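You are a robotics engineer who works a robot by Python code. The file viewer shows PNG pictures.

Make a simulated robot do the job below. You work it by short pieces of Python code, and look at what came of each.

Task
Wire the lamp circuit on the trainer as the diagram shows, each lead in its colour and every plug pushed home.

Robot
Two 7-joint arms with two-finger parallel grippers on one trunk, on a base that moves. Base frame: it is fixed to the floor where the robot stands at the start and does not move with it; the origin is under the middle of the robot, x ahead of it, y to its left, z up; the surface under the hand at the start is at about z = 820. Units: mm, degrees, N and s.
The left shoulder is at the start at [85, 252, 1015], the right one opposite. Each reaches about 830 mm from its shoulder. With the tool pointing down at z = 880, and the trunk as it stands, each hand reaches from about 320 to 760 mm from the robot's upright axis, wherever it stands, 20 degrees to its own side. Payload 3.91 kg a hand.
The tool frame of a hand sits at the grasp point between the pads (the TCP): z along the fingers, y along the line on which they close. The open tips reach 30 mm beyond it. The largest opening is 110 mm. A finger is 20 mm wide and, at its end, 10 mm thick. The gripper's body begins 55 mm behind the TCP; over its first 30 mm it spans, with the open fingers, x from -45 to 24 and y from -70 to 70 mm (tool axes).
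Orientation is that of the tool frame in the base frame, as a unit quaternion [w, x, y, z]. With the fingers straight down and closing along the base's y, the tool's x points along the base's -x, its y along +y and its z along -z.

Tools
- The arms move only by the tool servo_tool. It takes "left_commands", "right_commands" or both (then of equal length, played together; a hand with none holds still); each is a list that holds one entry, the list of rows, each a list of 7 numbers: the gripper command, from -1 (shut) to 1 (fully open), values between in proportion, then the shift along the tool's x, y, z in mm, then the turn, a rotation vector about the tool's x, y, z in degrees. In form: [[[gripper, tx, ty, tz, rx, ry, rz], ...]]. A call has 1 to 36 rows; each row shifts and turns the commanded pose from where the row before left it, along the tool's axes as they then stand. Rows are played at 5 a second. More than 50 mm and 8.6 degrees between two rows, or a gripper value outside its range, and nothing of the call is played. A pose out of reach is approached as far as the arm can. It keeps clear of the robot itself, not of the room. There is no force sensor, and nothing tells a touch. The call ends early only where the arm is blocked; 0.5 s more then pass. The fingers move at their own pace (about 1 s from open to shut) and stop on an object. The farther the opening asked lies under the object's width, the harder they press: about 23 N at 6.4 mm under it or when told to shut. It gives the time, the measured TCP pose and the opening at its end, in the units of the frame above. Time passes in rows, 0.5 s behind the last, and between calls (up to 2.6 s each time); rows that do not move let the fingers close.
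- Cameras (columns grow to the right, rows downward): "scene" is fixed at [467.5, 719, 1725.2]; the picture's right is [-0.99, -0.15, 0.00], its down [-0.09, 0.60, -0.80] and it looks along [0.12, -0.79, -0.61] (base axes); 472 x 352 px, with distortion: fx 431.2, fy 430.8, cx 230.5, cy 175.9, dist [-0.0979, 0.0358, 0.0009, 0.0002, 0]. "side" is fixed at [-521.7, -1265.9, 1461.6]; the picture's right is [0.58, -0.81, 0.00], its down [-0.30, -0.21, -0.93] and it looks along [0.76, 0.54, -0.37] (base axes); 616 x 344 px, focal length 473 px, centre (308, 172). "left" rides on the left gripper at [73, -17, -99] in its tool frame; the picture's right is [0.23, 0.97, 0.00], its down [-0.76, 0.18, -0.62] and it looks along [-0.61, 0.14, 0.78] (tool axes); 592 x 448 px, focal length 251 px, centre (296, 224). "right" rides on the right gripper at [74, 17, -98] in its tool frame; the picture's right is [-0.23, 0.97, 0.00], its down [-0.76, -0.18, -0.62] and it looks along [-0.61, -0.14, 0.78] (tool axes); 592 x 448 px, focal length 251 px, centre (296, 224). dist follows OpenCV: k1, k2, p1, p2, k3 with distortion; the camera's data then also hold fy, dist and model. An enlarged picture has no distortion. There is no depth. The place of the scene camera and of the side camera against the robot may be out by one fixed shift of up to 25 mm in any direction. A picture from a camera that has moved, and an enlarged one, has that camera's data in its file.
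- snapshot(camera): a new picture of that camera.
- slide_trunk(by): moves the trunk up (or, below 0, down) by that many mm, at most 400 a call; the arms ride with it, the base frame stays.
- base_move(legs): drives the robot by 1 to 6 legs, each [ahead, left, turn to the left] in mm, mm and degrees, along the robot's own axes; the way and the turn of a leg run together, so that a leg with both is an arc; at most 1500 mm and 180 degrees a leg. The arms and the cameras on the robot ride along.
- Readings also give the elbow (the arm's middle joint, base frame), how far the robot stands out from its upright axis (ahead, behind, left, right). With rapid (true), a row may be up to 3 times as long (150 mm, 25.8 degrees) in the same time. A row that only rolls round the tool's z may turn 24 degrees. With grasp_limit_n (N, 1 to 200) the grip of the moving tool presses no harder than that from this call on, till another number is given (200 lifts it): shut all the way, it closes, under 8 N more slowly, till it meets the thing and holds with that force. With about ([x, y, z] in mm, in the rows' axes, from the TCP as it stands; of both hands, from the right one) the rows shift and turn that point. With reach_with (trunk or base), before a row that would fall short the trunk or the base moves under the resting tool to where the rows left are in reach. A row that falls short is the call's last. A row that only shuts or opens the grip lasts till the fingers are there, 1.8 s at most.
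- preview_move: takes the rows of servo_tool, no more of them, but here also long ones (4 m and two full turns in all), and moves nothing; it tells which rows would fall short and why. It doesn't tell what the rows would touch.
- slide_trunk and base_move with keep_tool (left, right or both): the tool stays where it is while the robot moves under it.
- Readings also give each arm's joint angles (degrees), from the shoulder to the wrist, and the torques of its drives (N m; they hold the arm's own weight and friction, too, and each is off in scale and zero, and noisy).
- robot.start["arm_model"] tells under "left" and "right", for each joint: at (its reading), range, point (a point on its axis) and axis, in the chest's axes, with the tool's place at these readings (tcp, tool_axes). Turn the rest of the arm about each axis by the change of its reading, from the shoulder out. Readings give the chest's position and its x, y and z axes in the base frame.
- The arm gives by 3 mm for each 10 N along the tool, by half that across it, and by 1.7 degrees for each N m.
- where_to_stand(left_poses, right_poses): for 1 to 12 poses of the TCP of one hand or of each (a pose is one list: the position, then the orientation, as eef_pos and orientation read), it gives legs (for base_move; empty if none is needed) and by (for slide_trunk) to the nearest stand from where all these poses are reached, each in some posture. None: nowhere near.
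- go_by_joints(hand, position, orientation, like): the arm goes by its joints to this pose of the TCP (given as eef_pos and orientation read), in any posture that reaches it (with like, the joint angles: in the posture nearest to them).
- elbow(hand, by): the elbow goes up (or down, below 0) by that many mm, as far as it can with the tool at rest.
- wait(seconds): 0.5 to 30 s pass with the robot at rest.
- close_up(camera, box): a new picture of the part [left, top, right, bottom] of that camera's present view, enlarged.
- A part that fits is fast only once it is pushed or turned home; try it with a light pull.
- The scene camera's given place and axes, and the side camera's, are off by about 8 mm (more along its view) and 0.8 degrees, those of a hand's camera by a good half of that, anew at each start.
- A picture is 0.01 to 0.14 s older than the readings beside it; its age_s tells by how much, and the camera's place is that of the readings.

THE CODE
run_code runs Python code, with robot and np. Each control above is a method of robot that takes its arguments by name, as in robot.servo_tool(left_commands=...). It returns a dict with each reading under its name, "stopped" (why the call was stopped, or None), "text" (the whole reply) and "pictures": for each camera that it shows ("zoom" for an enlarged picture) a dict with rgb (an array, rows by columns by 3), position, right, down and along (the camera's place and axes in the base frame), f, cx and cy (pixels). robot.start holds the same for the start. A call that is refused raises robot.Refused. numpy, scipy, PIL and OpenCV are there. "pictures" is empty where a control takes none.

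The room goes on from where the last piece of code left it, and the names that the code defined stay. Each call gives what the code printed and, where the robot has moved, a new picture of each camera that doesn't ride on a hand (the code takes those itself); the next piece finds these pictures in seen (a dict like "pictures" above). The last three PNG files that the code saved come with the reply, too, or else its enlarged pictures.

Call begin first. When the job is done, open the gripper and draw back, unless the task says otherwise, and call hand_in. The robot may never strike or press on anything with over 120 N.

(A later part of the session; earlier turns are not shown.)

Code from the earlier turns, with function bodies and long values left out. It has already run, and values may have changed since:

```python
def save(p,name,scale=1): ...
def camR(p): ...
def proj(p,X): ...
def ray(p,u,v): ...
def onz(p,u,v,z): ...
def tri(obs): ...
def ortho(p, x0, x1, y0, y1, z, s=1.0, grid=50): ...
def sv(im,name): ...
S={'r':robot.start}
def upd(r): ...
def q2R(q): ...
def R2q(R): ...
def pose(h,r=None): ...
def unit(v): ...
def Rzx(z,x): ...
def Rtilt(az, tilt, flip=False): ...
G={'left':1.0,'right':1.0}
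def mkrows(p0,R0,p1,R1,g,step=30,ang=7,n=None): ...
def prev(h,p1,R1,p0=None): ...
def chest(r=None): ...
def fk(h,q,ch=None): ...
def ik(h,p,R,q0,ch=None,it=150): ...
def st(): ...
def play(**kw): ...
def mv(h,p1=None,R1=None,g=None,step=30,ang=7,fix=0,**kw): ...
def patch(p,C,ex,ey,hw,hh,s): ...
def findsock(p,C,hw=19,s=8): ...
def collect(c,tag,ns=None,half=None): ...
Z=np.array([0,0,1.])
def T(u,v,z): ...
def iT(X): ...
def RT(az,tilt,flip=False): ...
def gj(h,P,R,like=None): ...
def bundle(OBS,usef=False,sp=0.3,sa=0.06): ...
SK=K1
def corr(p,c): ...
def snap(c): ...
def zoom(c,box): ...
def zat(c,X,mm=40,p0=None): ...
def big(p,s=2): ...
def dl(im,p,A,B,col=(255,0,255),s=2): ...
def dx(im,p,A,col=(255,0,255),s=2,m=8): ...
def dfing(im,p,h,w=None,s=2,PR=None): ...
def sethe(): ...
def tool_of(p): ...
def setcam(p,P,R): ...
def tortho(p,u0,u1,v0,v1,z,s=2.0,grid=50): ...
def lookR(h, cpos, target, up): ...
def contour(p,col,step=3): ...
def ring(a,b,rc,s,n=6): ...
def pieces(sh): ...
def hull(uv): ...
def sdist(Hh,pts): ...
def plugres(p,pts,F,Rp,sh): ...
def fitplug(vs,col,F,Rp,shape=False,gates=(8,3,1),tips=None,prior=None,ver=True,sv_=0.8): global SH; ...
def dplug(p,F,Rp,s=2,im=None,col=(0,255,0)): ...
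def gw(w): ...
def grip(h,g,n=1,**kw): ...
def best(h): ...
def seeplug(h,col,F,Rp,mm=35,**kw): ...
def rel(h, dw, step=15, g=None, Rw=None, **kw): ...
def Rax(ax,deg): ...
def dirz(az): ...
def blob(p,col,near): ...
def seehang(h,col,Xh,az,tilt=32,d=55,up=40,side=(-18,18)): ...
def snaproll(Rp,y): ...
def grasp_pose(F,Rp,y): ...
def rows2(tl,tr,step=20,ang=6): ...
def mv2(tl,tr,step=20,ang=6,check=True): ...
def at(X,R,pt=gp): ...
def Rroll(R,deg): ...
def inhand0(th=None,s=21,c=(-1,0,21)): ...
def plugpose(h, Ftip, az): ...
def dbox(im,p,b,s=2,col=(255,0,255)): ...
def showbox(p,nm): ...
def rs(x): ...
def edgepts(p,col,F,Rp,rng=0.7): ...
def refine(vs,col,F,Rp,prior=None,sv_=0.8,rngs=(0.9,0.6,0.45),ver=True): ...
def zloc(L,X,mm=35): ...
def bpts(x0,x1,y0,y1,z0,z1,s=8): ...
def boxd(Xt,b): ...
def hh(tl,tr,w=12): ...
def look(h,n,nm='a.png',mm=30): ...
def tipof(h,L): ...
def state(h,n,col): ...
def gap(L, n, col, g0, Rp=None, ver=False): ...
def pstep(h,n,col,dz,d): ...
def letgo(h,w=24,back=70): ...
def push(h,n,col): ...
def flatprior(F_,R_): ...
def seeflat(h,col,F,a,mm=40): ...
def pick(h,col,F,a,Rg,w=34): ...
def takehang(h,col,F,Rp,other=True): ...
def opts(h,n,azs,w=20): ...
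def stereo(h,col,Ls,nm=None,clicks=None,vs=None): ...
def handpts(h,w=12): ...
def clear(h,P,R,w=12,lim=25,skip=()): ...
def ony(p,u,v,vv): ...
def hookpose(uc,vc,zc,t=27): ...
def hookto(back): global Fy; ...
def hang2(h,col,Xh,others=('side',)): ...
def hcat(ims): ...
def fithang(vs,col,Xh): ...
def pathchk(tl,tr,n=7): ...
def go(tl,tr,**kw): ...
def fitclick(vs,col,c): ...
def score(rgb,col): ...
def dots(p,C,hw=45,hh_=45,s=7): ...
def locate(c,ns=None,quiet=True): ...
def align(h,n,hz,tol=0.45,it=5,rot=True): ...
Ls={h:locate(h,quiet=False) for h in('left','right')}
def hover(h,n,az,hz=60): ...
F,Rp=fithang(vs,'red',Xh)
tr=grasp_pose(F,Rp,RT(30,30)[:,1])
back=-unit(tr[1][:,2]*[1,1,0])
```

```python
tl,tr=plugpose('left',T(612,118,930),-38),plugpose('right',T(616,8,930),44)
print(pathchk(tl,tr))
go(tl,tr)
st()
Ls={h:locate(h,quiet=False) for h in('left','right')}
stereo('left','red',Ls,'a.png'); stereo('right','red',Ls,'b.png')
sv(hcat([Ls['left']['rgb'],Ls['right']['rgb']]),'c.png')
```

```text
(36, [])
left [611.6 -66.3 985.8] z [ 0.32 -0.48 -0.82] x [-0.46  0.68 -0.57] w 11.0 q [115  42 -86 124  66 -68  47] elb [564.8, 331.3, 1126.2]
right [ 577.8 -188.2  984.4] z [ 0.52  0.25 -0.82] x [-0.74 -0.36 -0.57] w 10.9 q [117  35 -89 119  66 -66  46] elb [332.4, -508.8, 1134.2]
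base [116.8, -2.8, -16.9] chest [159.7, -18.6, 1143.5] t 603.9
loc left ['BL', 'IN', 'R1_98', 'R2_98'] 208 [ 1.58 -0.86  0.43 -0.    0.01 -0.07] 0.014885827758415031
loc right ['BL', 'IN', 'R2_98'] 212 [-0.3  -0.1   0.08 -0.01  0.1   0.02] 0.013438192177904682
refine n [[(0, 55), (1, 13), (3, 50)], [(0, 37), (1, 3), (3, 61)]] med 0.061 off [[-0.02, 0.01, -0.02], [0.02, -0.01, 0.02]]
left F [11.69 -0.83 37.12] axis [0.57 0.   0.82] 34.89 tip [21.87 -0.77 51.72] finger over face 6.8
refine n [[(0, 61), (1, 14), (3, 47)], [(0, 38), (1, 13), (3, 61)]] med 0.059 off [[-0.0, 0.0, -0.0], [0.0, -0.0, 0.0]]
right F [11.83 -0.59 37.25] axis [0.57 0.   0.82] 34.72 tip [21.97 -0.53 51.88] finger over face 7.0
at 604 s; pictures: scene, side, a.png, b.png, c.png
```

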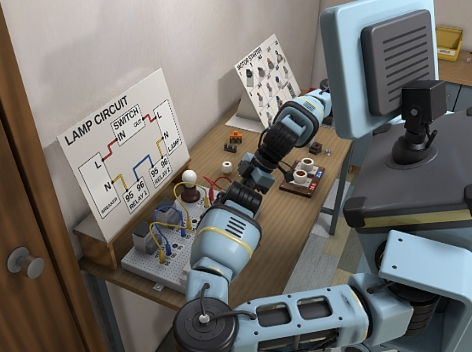

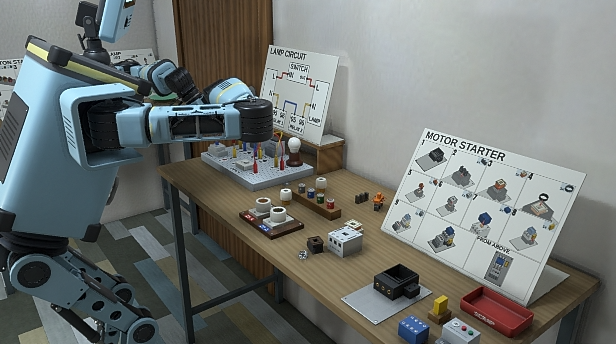

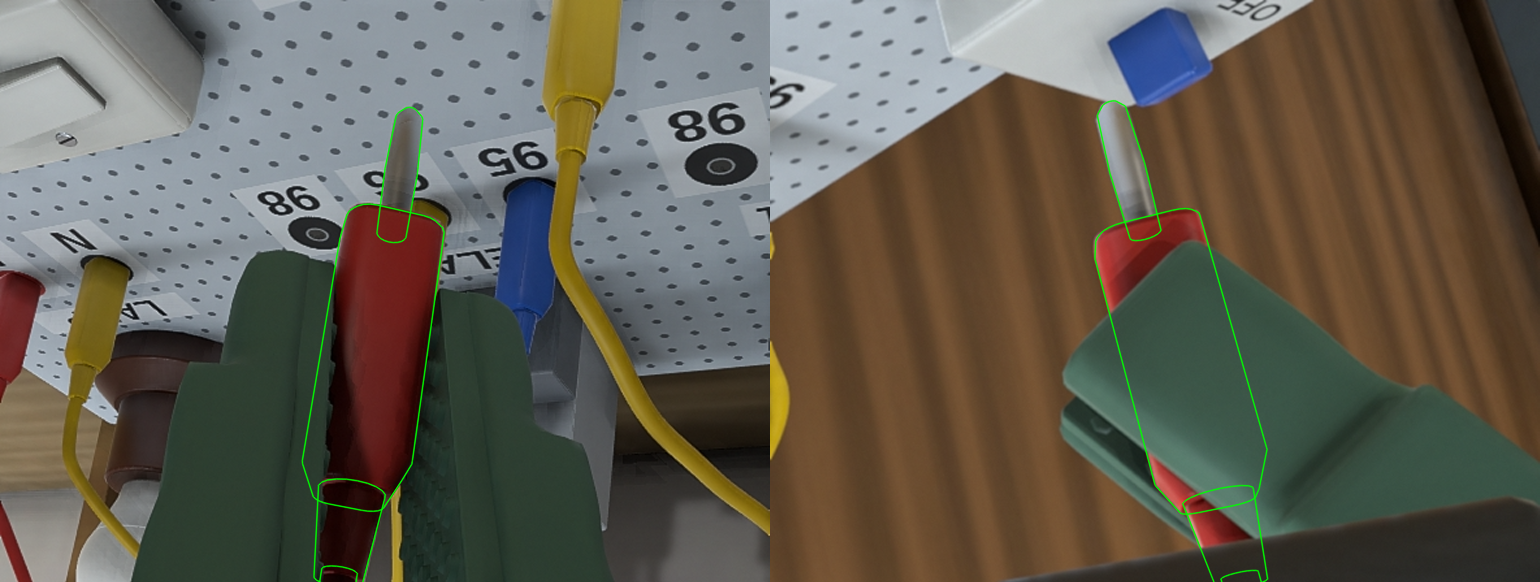

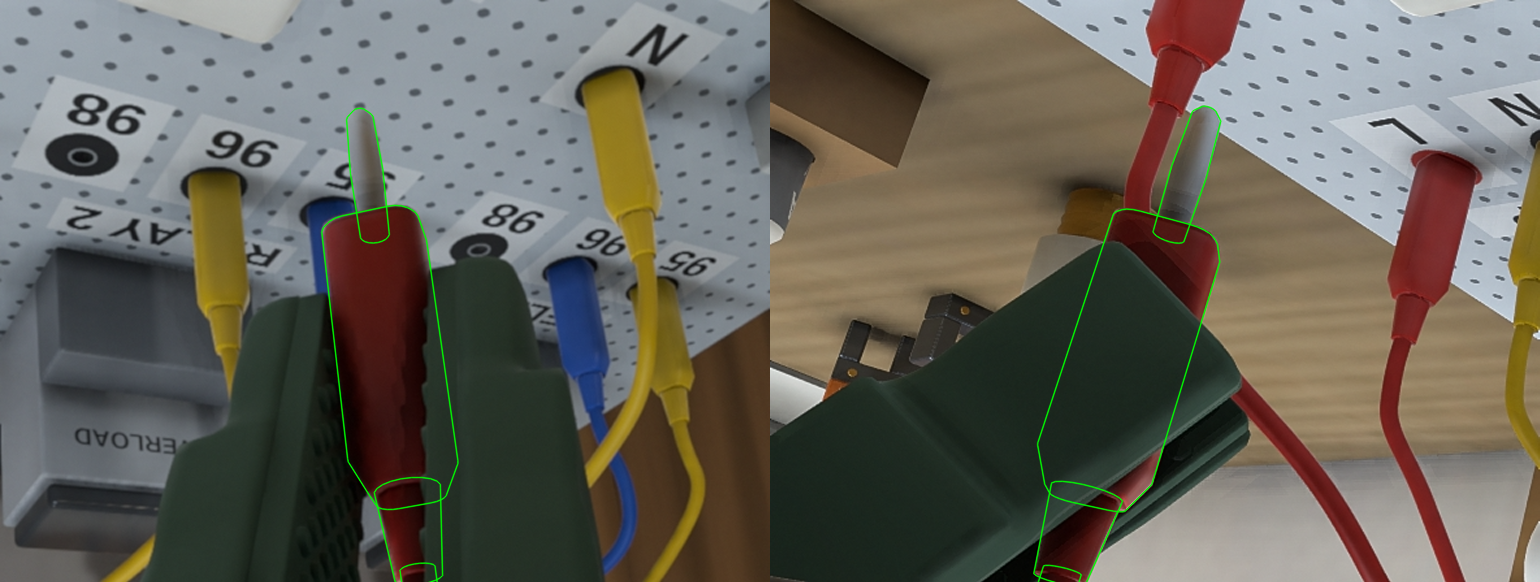

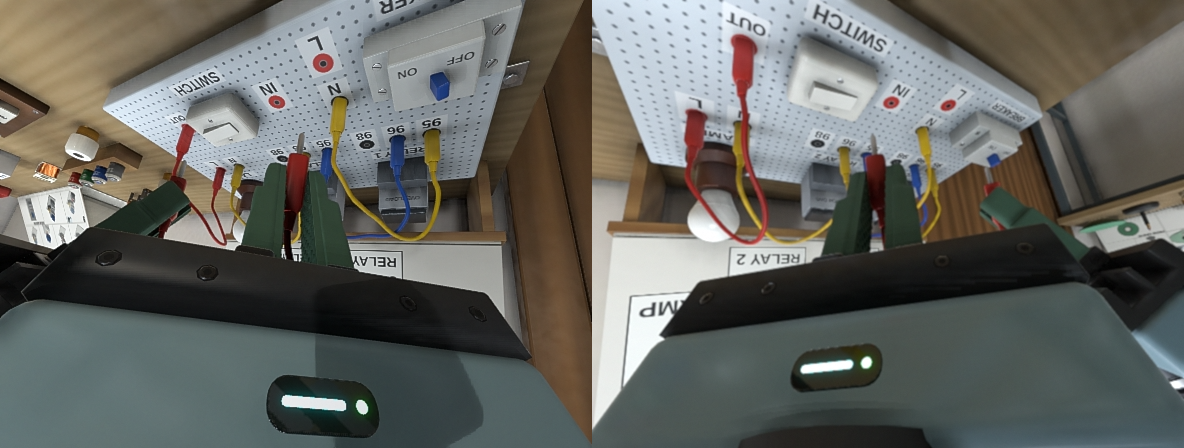

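```python
opts('left','BL',(-40,-30,-20,-10,0)); opts('right','IN',(0,10,20,30,40))
for al,ar,pr in ((-20,44,T(616,-10,930)),(-25,50,T(616,-15,930)),(-15,50,T(616,-20,930)),(-15,55,T(616,-20,940))):
    print(al,ar,hh(plugpose('left',SK['BL']-Z*18,al),plugpose('right',pr,ar)),hh(plugpose('left',SK['BL']+Z*60,al),plugpose('right',pr,ar)),clear('right',*plugpose('right',pr,ar),12))
save(zat('scene',T(620,60,1000),160),'a.png',1.5); save(zat('side',T(620,60,1000),130),'b.png',1.5)
```

```text
left BL -40 [('fing', 'brk', 0.5), ('fing', 'brk2', 10.6), ('fing', 'p_BN', 11.8)] [ 86.  38. -70. 116.  50. -70.  32.] 0
left BL -30 [('fing', 'brk', 0.5), ('fing', 'brk2', 11.9), ('fing', 'p_BN', 15.2)] [ 87.  36. -72. 118.  44. -75.  46.] 0
left BL -20 [('fing', 'brk', 0.8), ('fing', 'brk2', 15.6)] [ 88.  34. -74. 118.  39. -81.  58.] 0
left BL -10 [('fing', 'brk', 2.5)] [ 90.  31. -77. 118.  36. -87.  70.] 0
left BL 0 [('fing', 'brk', 5.0)] [ 92.  28. -80. 116.  35. -93.  81.] 0
right IN 0 [('fing', 'sw', 7.4)] [ 97.  10. -83.  99.  36. -94.  84.] 0
right IN 10 [('fing', 'sw', 4.8)] [ 95.  13. -81. 102.  36. -89.  74.] 0
right IN 20 [('fing', 'sw', 2.9)] [ 93.  16. -79. 104.  37. -83.  64.] 0
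right IN 30 [('fing', 'sw', 1.9)] [ 92.  19. -77. 104.  41. -78.  52.] 0
right IN 40 [('fing', 'sw', 1.8), ('body', 'c_OUT', 15.1)] [ 91.  21. -75. 104.  46. -73.  40.] 0
-20 44 58 44 []
-25 50 67 60 []
-15 50 61 57 [('fing', 'c_OUT', 24.3)]
-15 55 64 63 [('fing', 'c_OUT', 23.7)]
at 604 s; pictures: a.png, b.png
```

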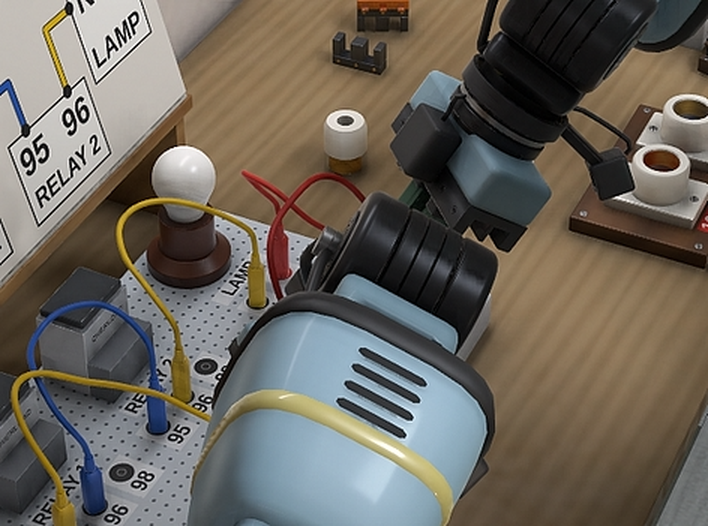

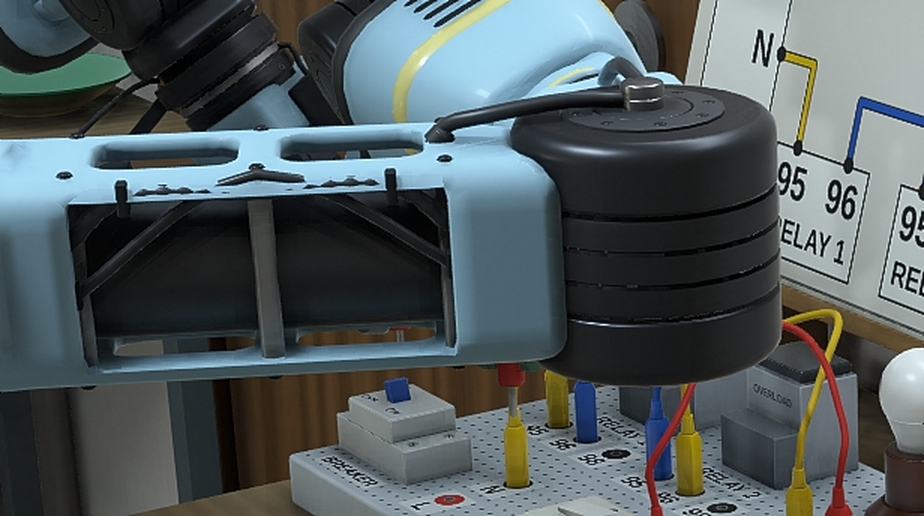

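```python
opts('left','BL',(0,5,10,15),w=18); opts('right','IN',(0,-5,-10,-15),w=18)
am=robot.start['arm_model']['left']
print([ (j['range'] if isinstance(j,dict) else j) for j in (am['joints'] if 'joints' in am else [])] or am.keys())
for al,ar,pr in ((3,50,T(610,-15,935)),(3,55,T(606,-20,940)),(3,60,T(606,-20,945)),(3,60,T(606,-30,950))):
    print(al,ar,hh(plugpose('left',SK['BL']-Z*18,al),plugpose('right',pr,ar)),hh(plugpose('left',SK['BL']+Z*60,al),plugpose('right',pr,ar)),clear('right',*plugpose('right',pr,ar),12))
```

```text
left BL 0 [('fing', 'brk', 6.0)] [ 92.  28. -80. 116.  35. -93.  81.] 0
left BL 5 [('fing', 'brk', 7.3)] [ 94.  26. -81. 115.  35. -96.  86.] 0
left BL 10 [('fing', 'brk', 8.0)] [ 95.  25. -83. 114.  36. -98.  92.] 0
left BL 15 [('fing', 'brk', 7.2)] [  96.   23.  -84.  112.   37. -101.   97.] 0
right IN 0 [('fing', 'sw', 8.4)] [ 97.  10. -83.  99.  36. -94.  84.] 0
right IN -5 [('fing', 'sw', 9.4)] [ 97.   8. -84.  97.  36. -96.  89.] 0
right IN -10 [('fing', 'sw', 10.3)] [ 98.   7. -85.  95.  37. -98.  94.] 0
right IN -15 [('fing', 'sw', 9.7)] [  99.    5.  -86.   93.   38. -100.   99.] 0
dict_keys(['at', 'range', 'point', 'axis', 'slides', 'tcp', 'tool_axes'])
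3 50 39 32 []
3 55 44 45 []
3 60 45 51 []
3 60 55 58 []
at 604 s; pictures: none, as the robot has not moved
```

```python
print(am['range'])
go(None,plugpose('right',T(604,-20,928),55))
hover('left','BL',0,hz=62); st()
save(zat('side',SK['BL']+Z*25,60),'b.png',1.5); save(snap('right'),'c.png',1.5)
```

```text
[[-66.0, 170.0], [-23.0, 147.0], [-147.0, 147.0], [2.0, 144.0], [-164.0, 164.0], [-115.0, 115.0], [-172.0, 172.0]]
hands 47 [('fing', 'brk', 8.9)]
 tip err [-0.36 -0.09 -6.18] tilt 0.08 n 229 0.009
 tip err [-0.21 -0.18 -0.5 ] tilt 0.11 n 219 0.009
 tip err [-0.21 -0.18 -5.7 ] tilt 0.11 n 219 0.008
 tip err [-0.4  -0.08 -0.59] tilt 0.11 n 209 0.008
 tip err [0.23 0.38 0.33] tilt 0.12 n 199 0.008
 tip err [0.11 0.25 0.22] tilt 0.11 n 202 0.009
left [625.5 -81.5 906.7] z [ 0.54 -0.18 -0.82] x [-0.78  0.25 -0.57] w 11.0 q [106  28 -93 117  44 -86  90] elb [579.1, 255.3, 1085.9]
right [ 557.6 -213.3  982.3] z [ 0.46  0.34 -0.82] x [-0.66 -0.49 -0.57] w 10.9 q [115  42 -89 121  73 -59  30] elb [298.8, -532.8, 1135.4]
base [116.8, -2.8, -16.9] chest [158.5, -19.5, 1149.4] t 610.0
at 610 s; pictures: scene, side, a.png, b.png, c.png
```

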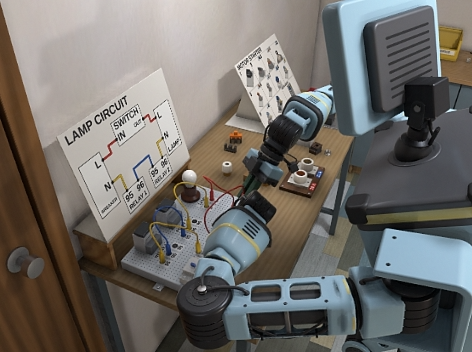

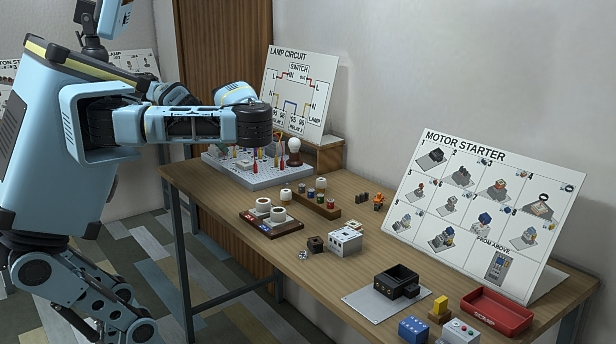

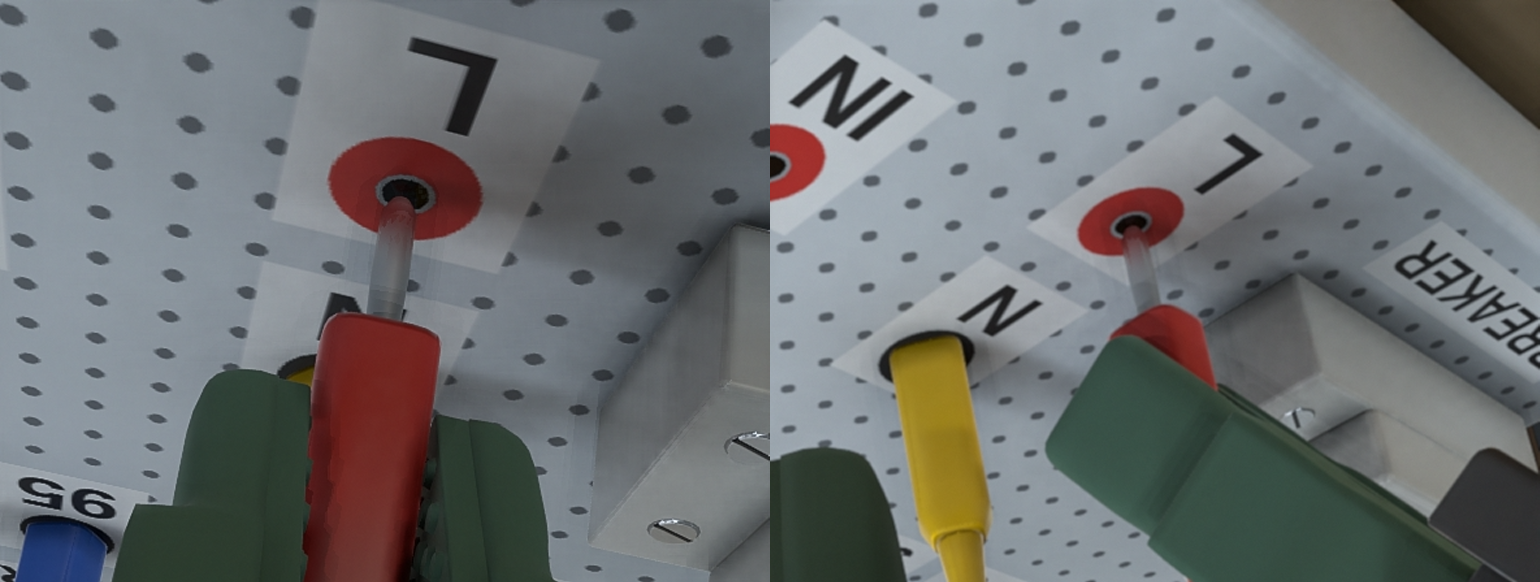

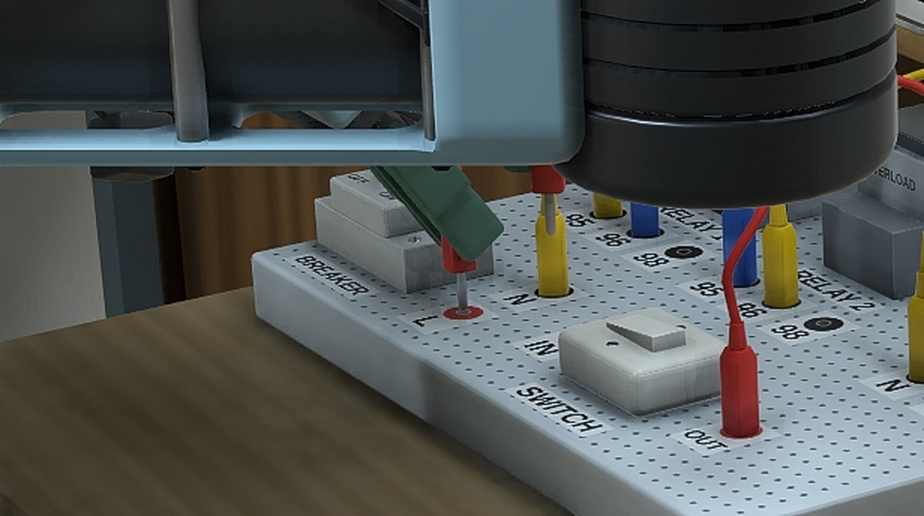

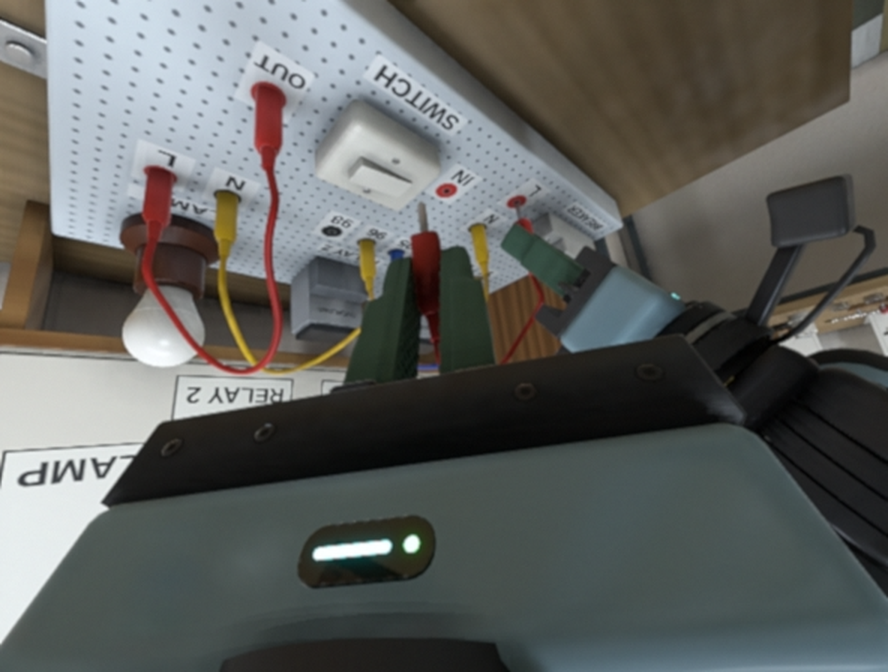

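```python
push('left','BL','red'); st()
```

```text
hand says tip at [-0.11 -0.25  1.58] axis [-0. -0. -1.] n 202 tq [17.64, 0.78, 7.21, 0.98]
 hand says tip at [-0.03  0.11 -3.94] axis [-0. -0. -1.] n 198 tq [16.06, 0.03, 6.94, 0.93]
 hand says tip at [-0.    0.08 -8.89] axis [ 0. -0. -1.] n 181 tq [15.42, -0.12, 6.41, 0.78]
 hand says tip at [ -0.01   0.06 -12.33] axis [ 0.  0. -1.] n 160 tq [13.69, -0.97, 4.92, 0.75]
 hand says tip at [ -0.     0.06 -13.5 ] axis [ 0.01  0.   -1.  ] n 157 tq [10.7, 0.56, 3.09, 0.64]
 hand says tip at [ -0.01   0.07 -17.36] axis [ 0. -0. -1.] n 140 tq [12.86, 1.03, 4.64, 0.04]
 hand says tip at [  0.09   0.05 -17.91] axis [ 0.  0. -1.] n 143 tq [10.46, -0.33, 2.62, 0.01]
 hand says tip at [  0.32  -0.02 -17.99] axis [ 0.01  0.   -1.  ] n 138 tq [7.81, -0.44, 0.14, 0.53]
 bottomed -17.99 lag 10.4
 hand says tip at [  0.18   0.01 -17.98] axis [-0. -0. -1.] n 141 tq [18.94, 0.72, 8.91, 1.61]
 light pull moved 0.01
left [626.1 -81.2 886.5] z [ 0.54 -0.18 -0.82] x [-0.78  0.25 -0.57] w 11.0 q [104  28 -95 115  41 -84  91] elb [576.0, 254.9, 1076.2]
right [ 557.5 -212.5  982.8] z [ 0.46  0.34 -0.82] x [-0.66 -0.49 -0.57] w 10.8 q [115  42 -89 121  73 -59  30] elb [300.3, -535.0, 1136.4]
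base [116.8, -2.8, -16.9] chest [158.3, -19.1, 1151.8] t 616.1
at 616 s; pictures: scene, side, b.png
```

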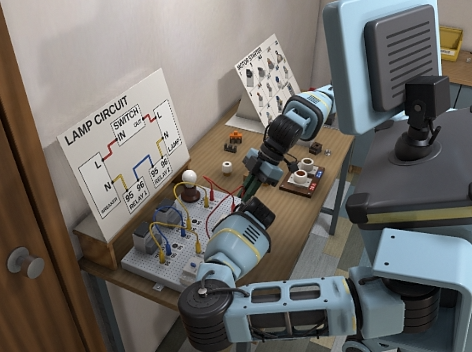

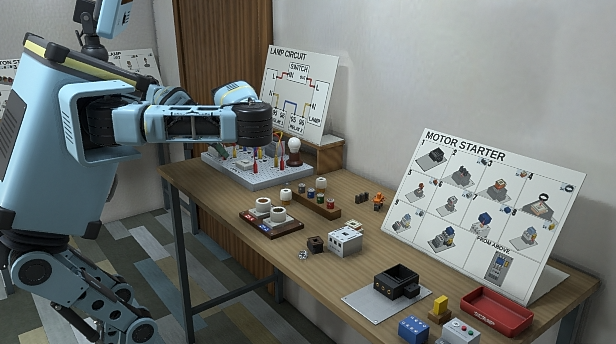

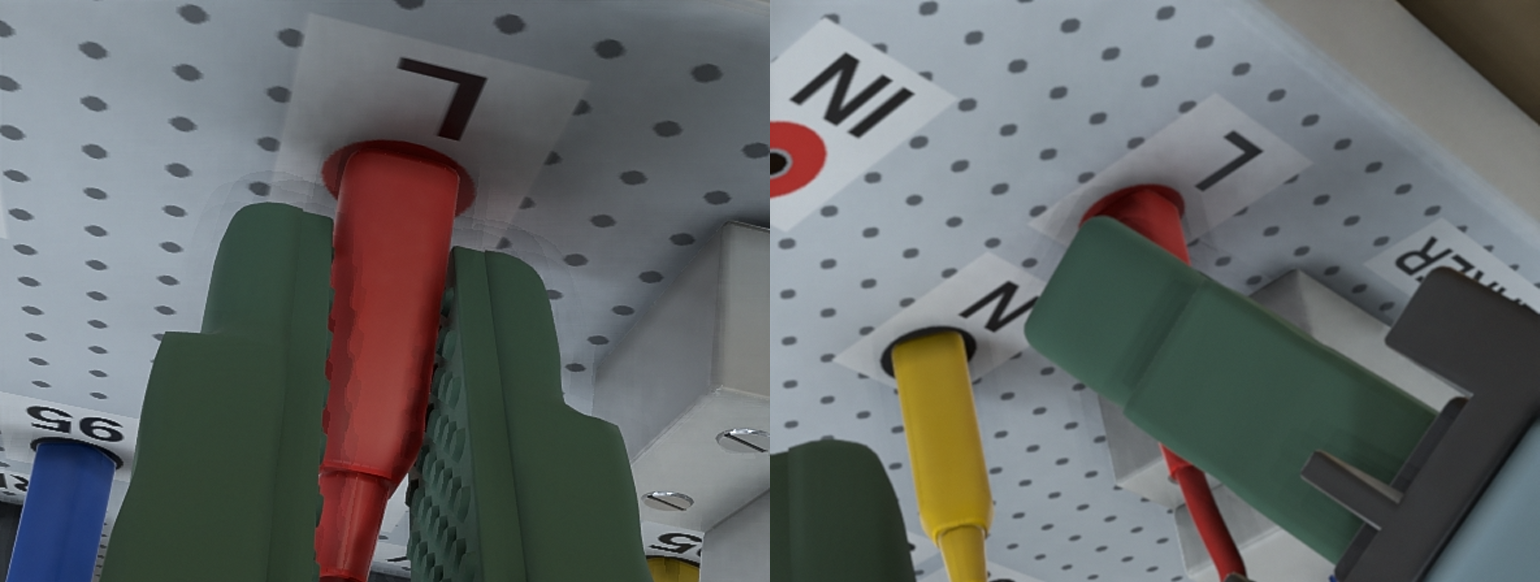

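```python
letgo('left',w=19)
tl=at(T(560,205,985),RT(-50,36))
print(pathchk(tl,None), hh(tl,plugpose('right',SK['IN']-Z*18,0)), hh(tl,plugpose('right',SK['IN']+Z*60,0)))
go(tl,None); st()
save(snap('left'),'a.png',2); save(snap('right'),'b.png',2)
```

```text
(68, []) 63 66
left [ 589.5   36.6 1006.2] z [ 0.22 -0.55 -0.81] x [-0.3   0.75 -0.59] w 19.1 q [115  65 -86 133  80 -58  20] elb [493.5, 442.8, 1145.1]
right [ 557.5 -212.5  982.2] z [ 0.46  0.34 -0.82] x [-0.66 -0.49 -0.57] w 10.8 q [114  42 -89 120  72 -59  30] elb [299.1, -532.3, 1136.3]
base [116.8, -2.8, -16.9] chest [157.6, -18.6, 1152.7] t 621.4
at 621 s; pictures: scene, side, a.png, b.png
```

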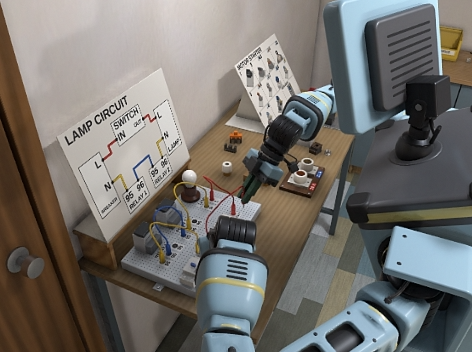

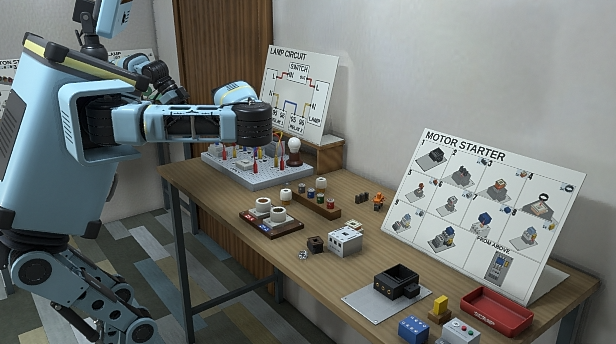

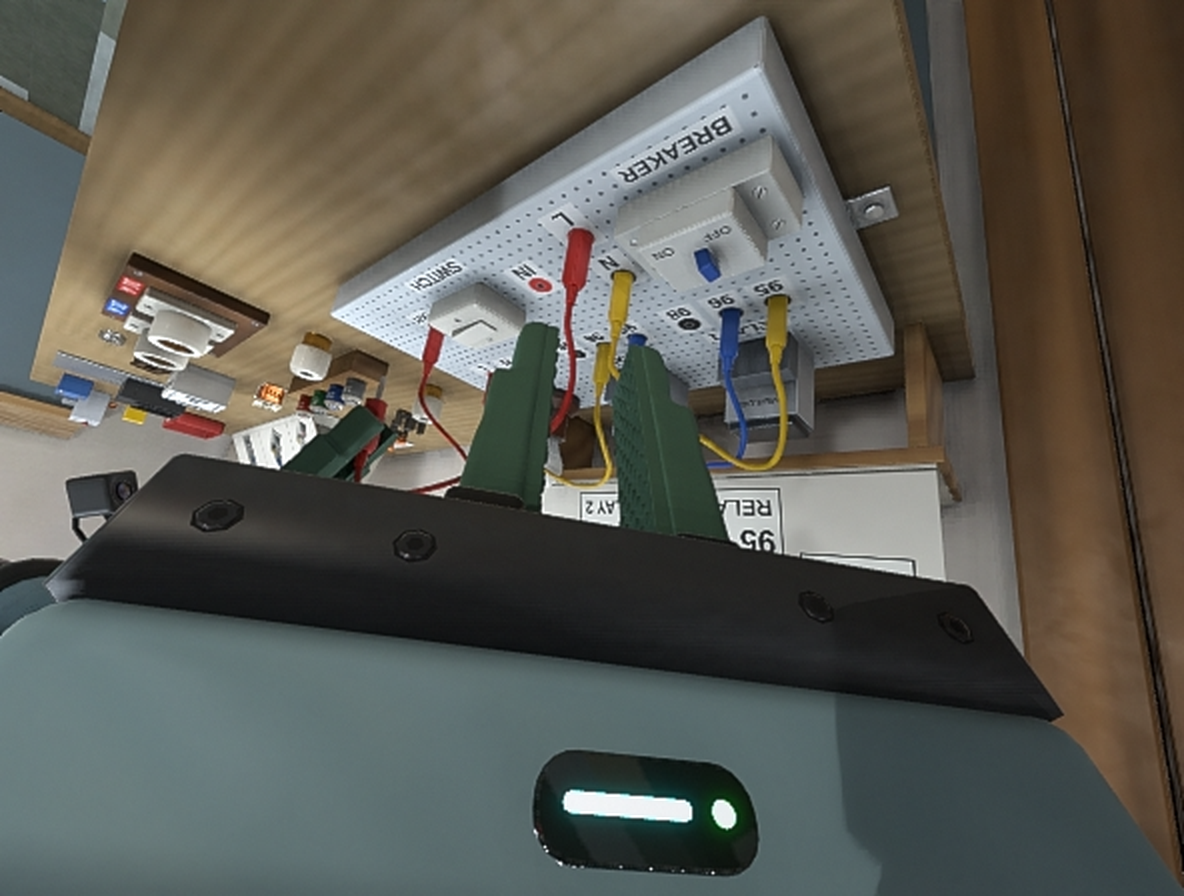

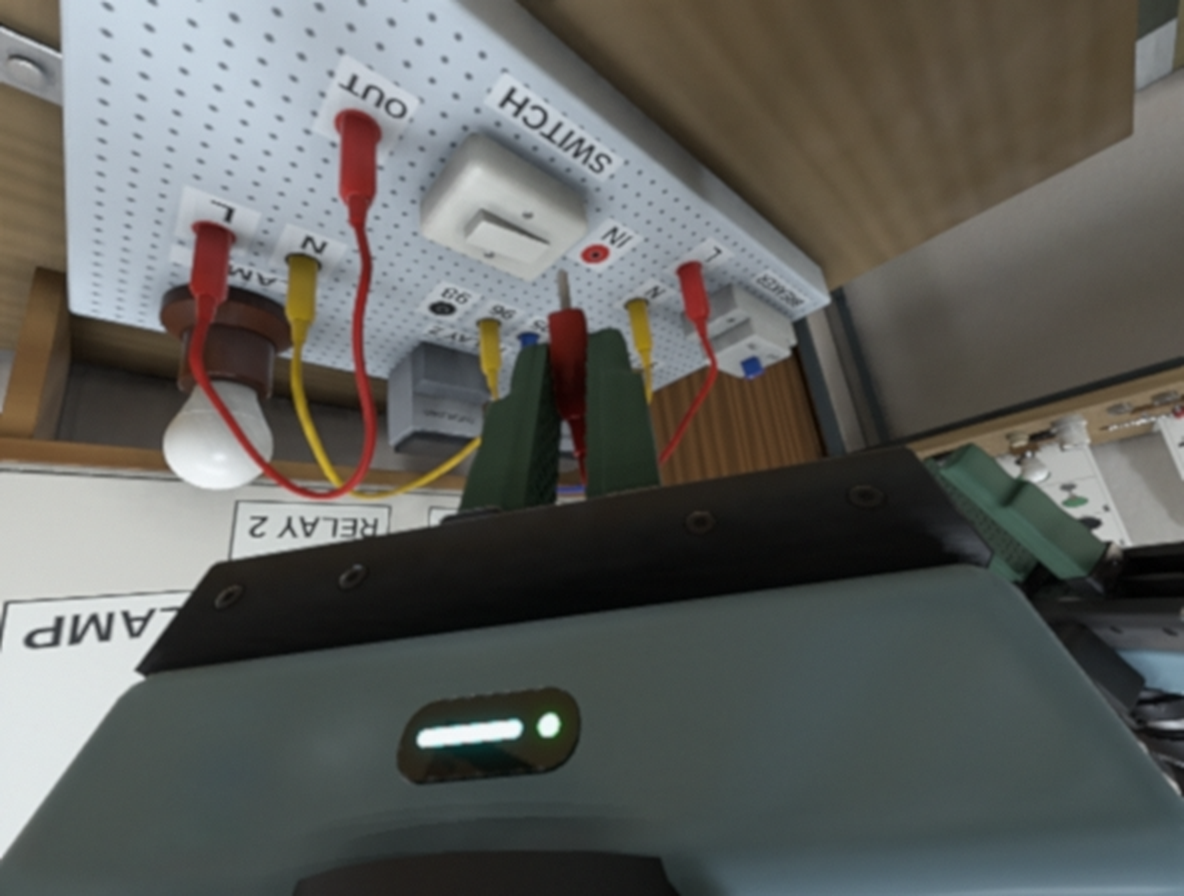

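```python
opts('right','IN',(6,),w=18)
go(None,plugpose('right',T(615,30,925),15),step=14)
save(zat('scene',T(640,80,930),140),'c.png',1.5)
hover('right','IN',6,hz=55); st()
save(snap('left'),'b.png',2)
```

```text
right IN 6 [('fing', 'sw', 6.7)] [ 93.  12. -81. 100.  34. -90.  77.] 0
hands 69 [('fing', 'sw', 9.7)]
 tip err [ 0.38  0.8  -7.1 ] tilt 0.25 n 233 0.009
 tip err [-0.37  0.59 -0.39] tilt 0.23 n 215 0.009
 tip err [-0.37  0.59 -5.59] tilt 0.23 n 213 0.008
 tip err [-0.02 -0.34  0.42] tilt 0.23 n 200 0.008
left [ 589.3   36.4 1006.4] z [ 0.22 -0.55 -0.81] x [-0.3   0.75 -0.59] w 19.1 q [115  65 -86 134  80 -59  21] elb [494.5, 444.2, 1144.3]
right [ 629.4 -141.6  905.5] z [ 0.56 -0.13 -0.82] x [-0.8   0.17 -0.57] w 10.9 q [109  12 -96 101  47 -83  89] elb [405.8, -400.5, 1096.7]
base [116.8, -2.8, -16.9] chest [157.9, -17.8, 1151.0] t 626.8
at 627 s; pictures: scene, side, c.png, a.png, b.png
```

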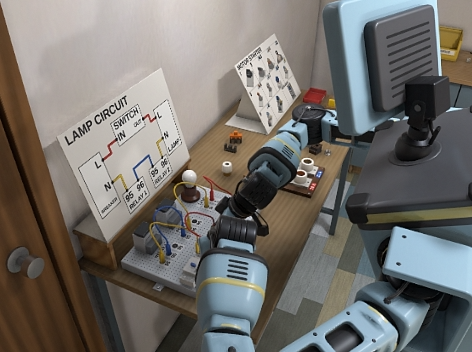

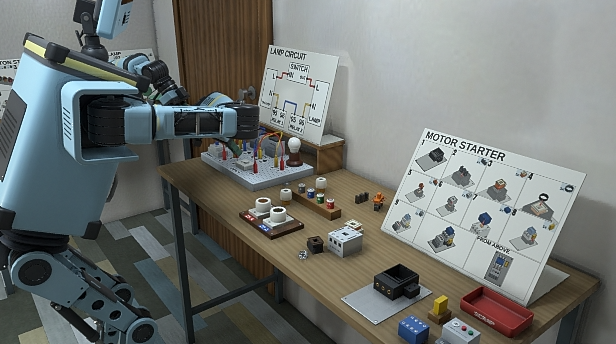

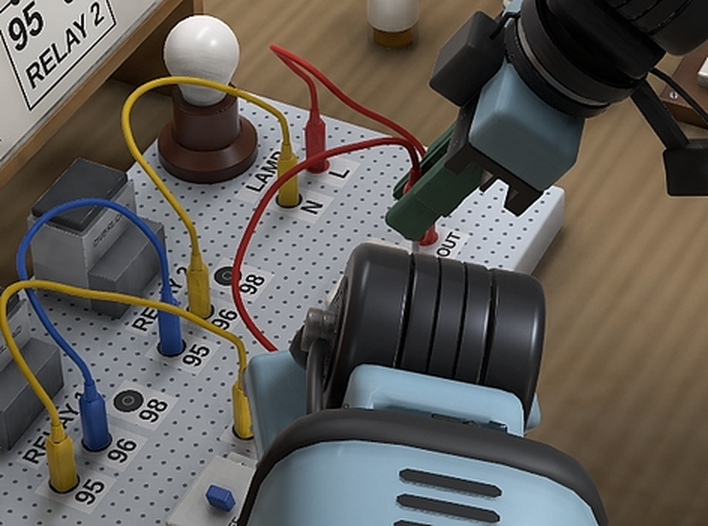

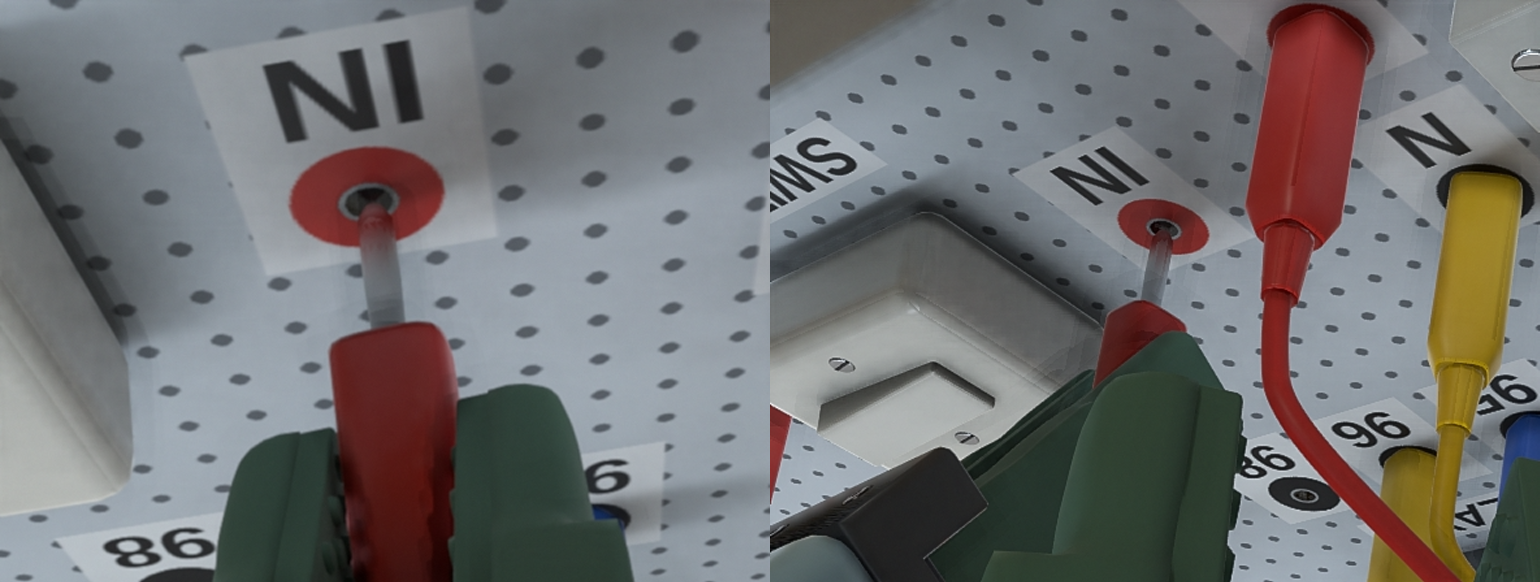

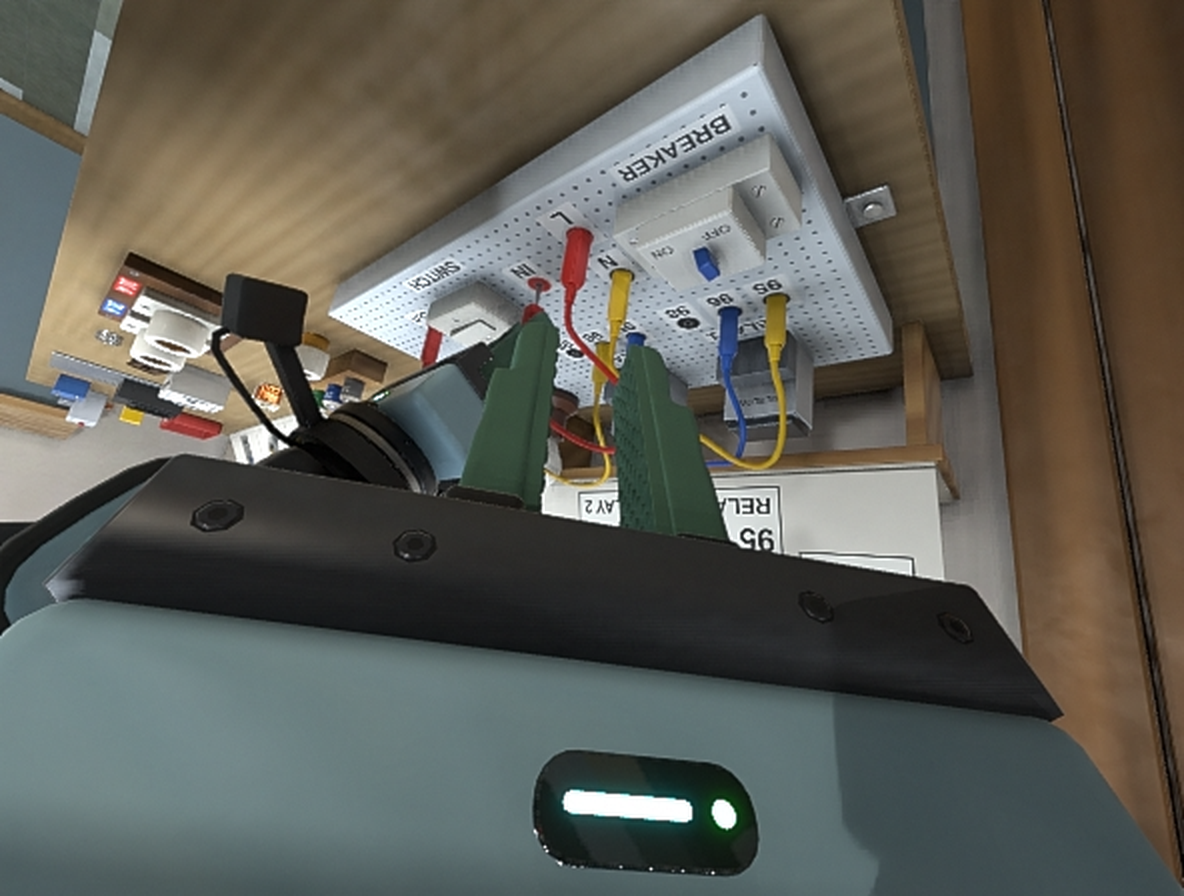

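```python
push('right','IN','red'); st()
```

```text
hand says tip at [0.03 0.34 1.38] axis [ 0. -0. -1.] n 199 tq [18.14, -0.43, 8.53, 1.03]
 hand says tip at [ 0.07 -0.07 -3.9 ] axis [ 0. -0. -1.] n 182 tq [17.93, 0.06, 8.56, 1.31]
 hand says tip at [ 0.11 -0.07 -8.96] axis [ 0.01 -0.   -1.  ] n 167 tq [16.3, -0.69, 7.63, 0.79]
 hand says tip at [  0.09  -0.07 -12.14] axis [ 0.01 -0.   -1.  ] n 167 tq [14.62, -0.69, 6.06, 1.01]
 hand says tip at [  0.1   -0.09 -13.24] axis [ 0.01 -0.   -1.  ] n 167 tq [12.01, -0.01, 4.36, 1.56]
 hand says tip at [  0.15  -0.08 -17.89] axis [ 0.01 -0.   -1.  ] n 157 tq [13.68, -0.69, 5.31, 1.11]
 hand says tip at [  0.17  -0.06 -17.89] axis [ 0.01 -0.   -1.  ] n 155 tq [9.98, -0.84, 3.04, 0.75]
 bottomed -17.89 lag 7.7
 hand says tip at [  0.07  -0.1  -17.91] axis [ 0. -0. -1.] n 155 tq [18.99, -0.49, 9.34, 1.85]
 light pull moved -0.02
left [ 589.4   35.6 1006.9] z [ 0.22 -0.55 -0.81] x [-0.3   0.75 -0.59] w 19.1 q [116  65 -86 134  80 -59  21] elb [494.5, 444.2, 1144.3]
right [ 628.9 -142.4  887.1] z [ 0.55 -0.13 -0.82] x [-0.8   0.17 -0.57] w 10.9 q [107  12 -97 100  44 -82  89] elb [403.0, -397.2, 1086.5]
base [116.8, -2.8, -16.9] chest [158.5, -18.5, 1152.4] t 631.9
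at 632 s; pictures: scene, side, b.png
```

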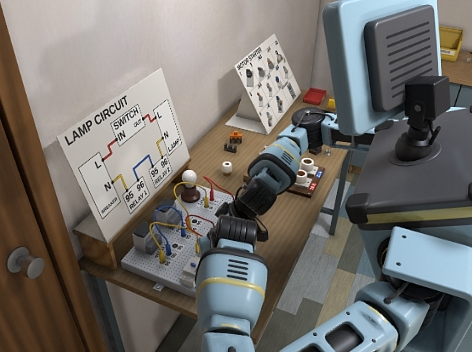

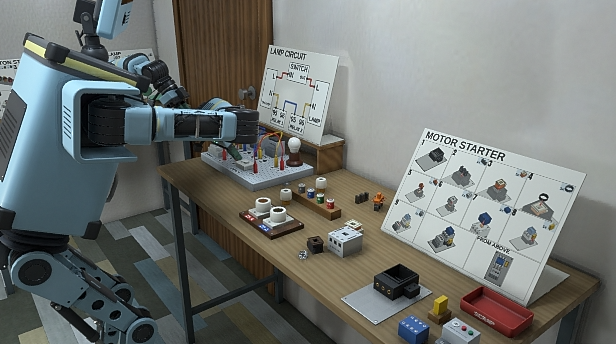

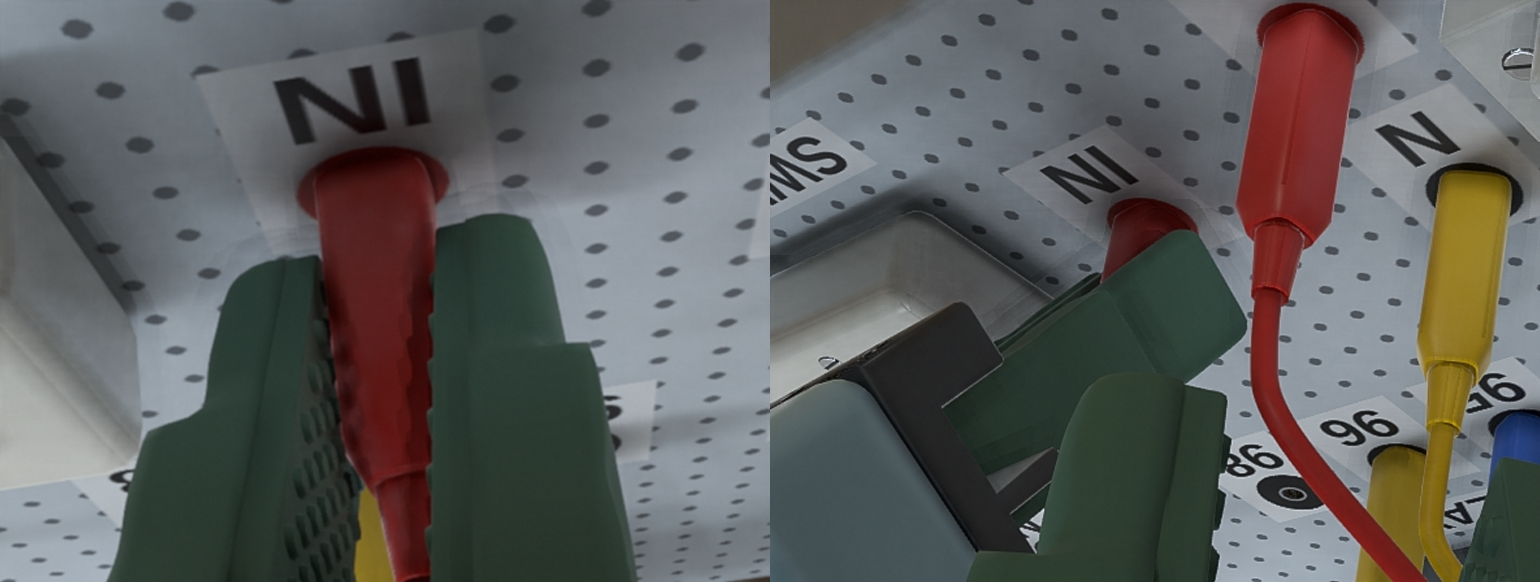

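```python
letgo('right',w=18,back=90)
G['left']=gw(80); G['right']=gw(18)
go(at(T(540,225,1000),RT(-35,36)),at(T(545,-40,1000),RT(25,38)))
G['right']=gw(80); grip('right',gw(80)); st()
save(snap('left'),'a.png',2); save(snap('right'),'b.png',2); save(zat('side',T(720,50,900),110),'c.png',2)
```

```text
left [ 573.8   60.3 1020. ] z [ 0.35 -0.47 -0.81] x [-0.48  0.65 -0.58] w 80.2 q [119  68 -86 142  73 -66  42] elb [484.0, 454.5, 1154.7]
right [ 492.8 -206.6 1019.4] z [ 0.61  0.08 -0.79] x [-0.78 -0.09 -0.61] w 79.6 q [119  39 -86 139  58 -83  78] elb [312.0, -524.9, 1155.0]
base [116.8, -2.8, -16.9] chest [157.4, -18.1, 1150.0] t 637.9
at 638 s; pictures: scene, side, a.png, b.png, c.png
```

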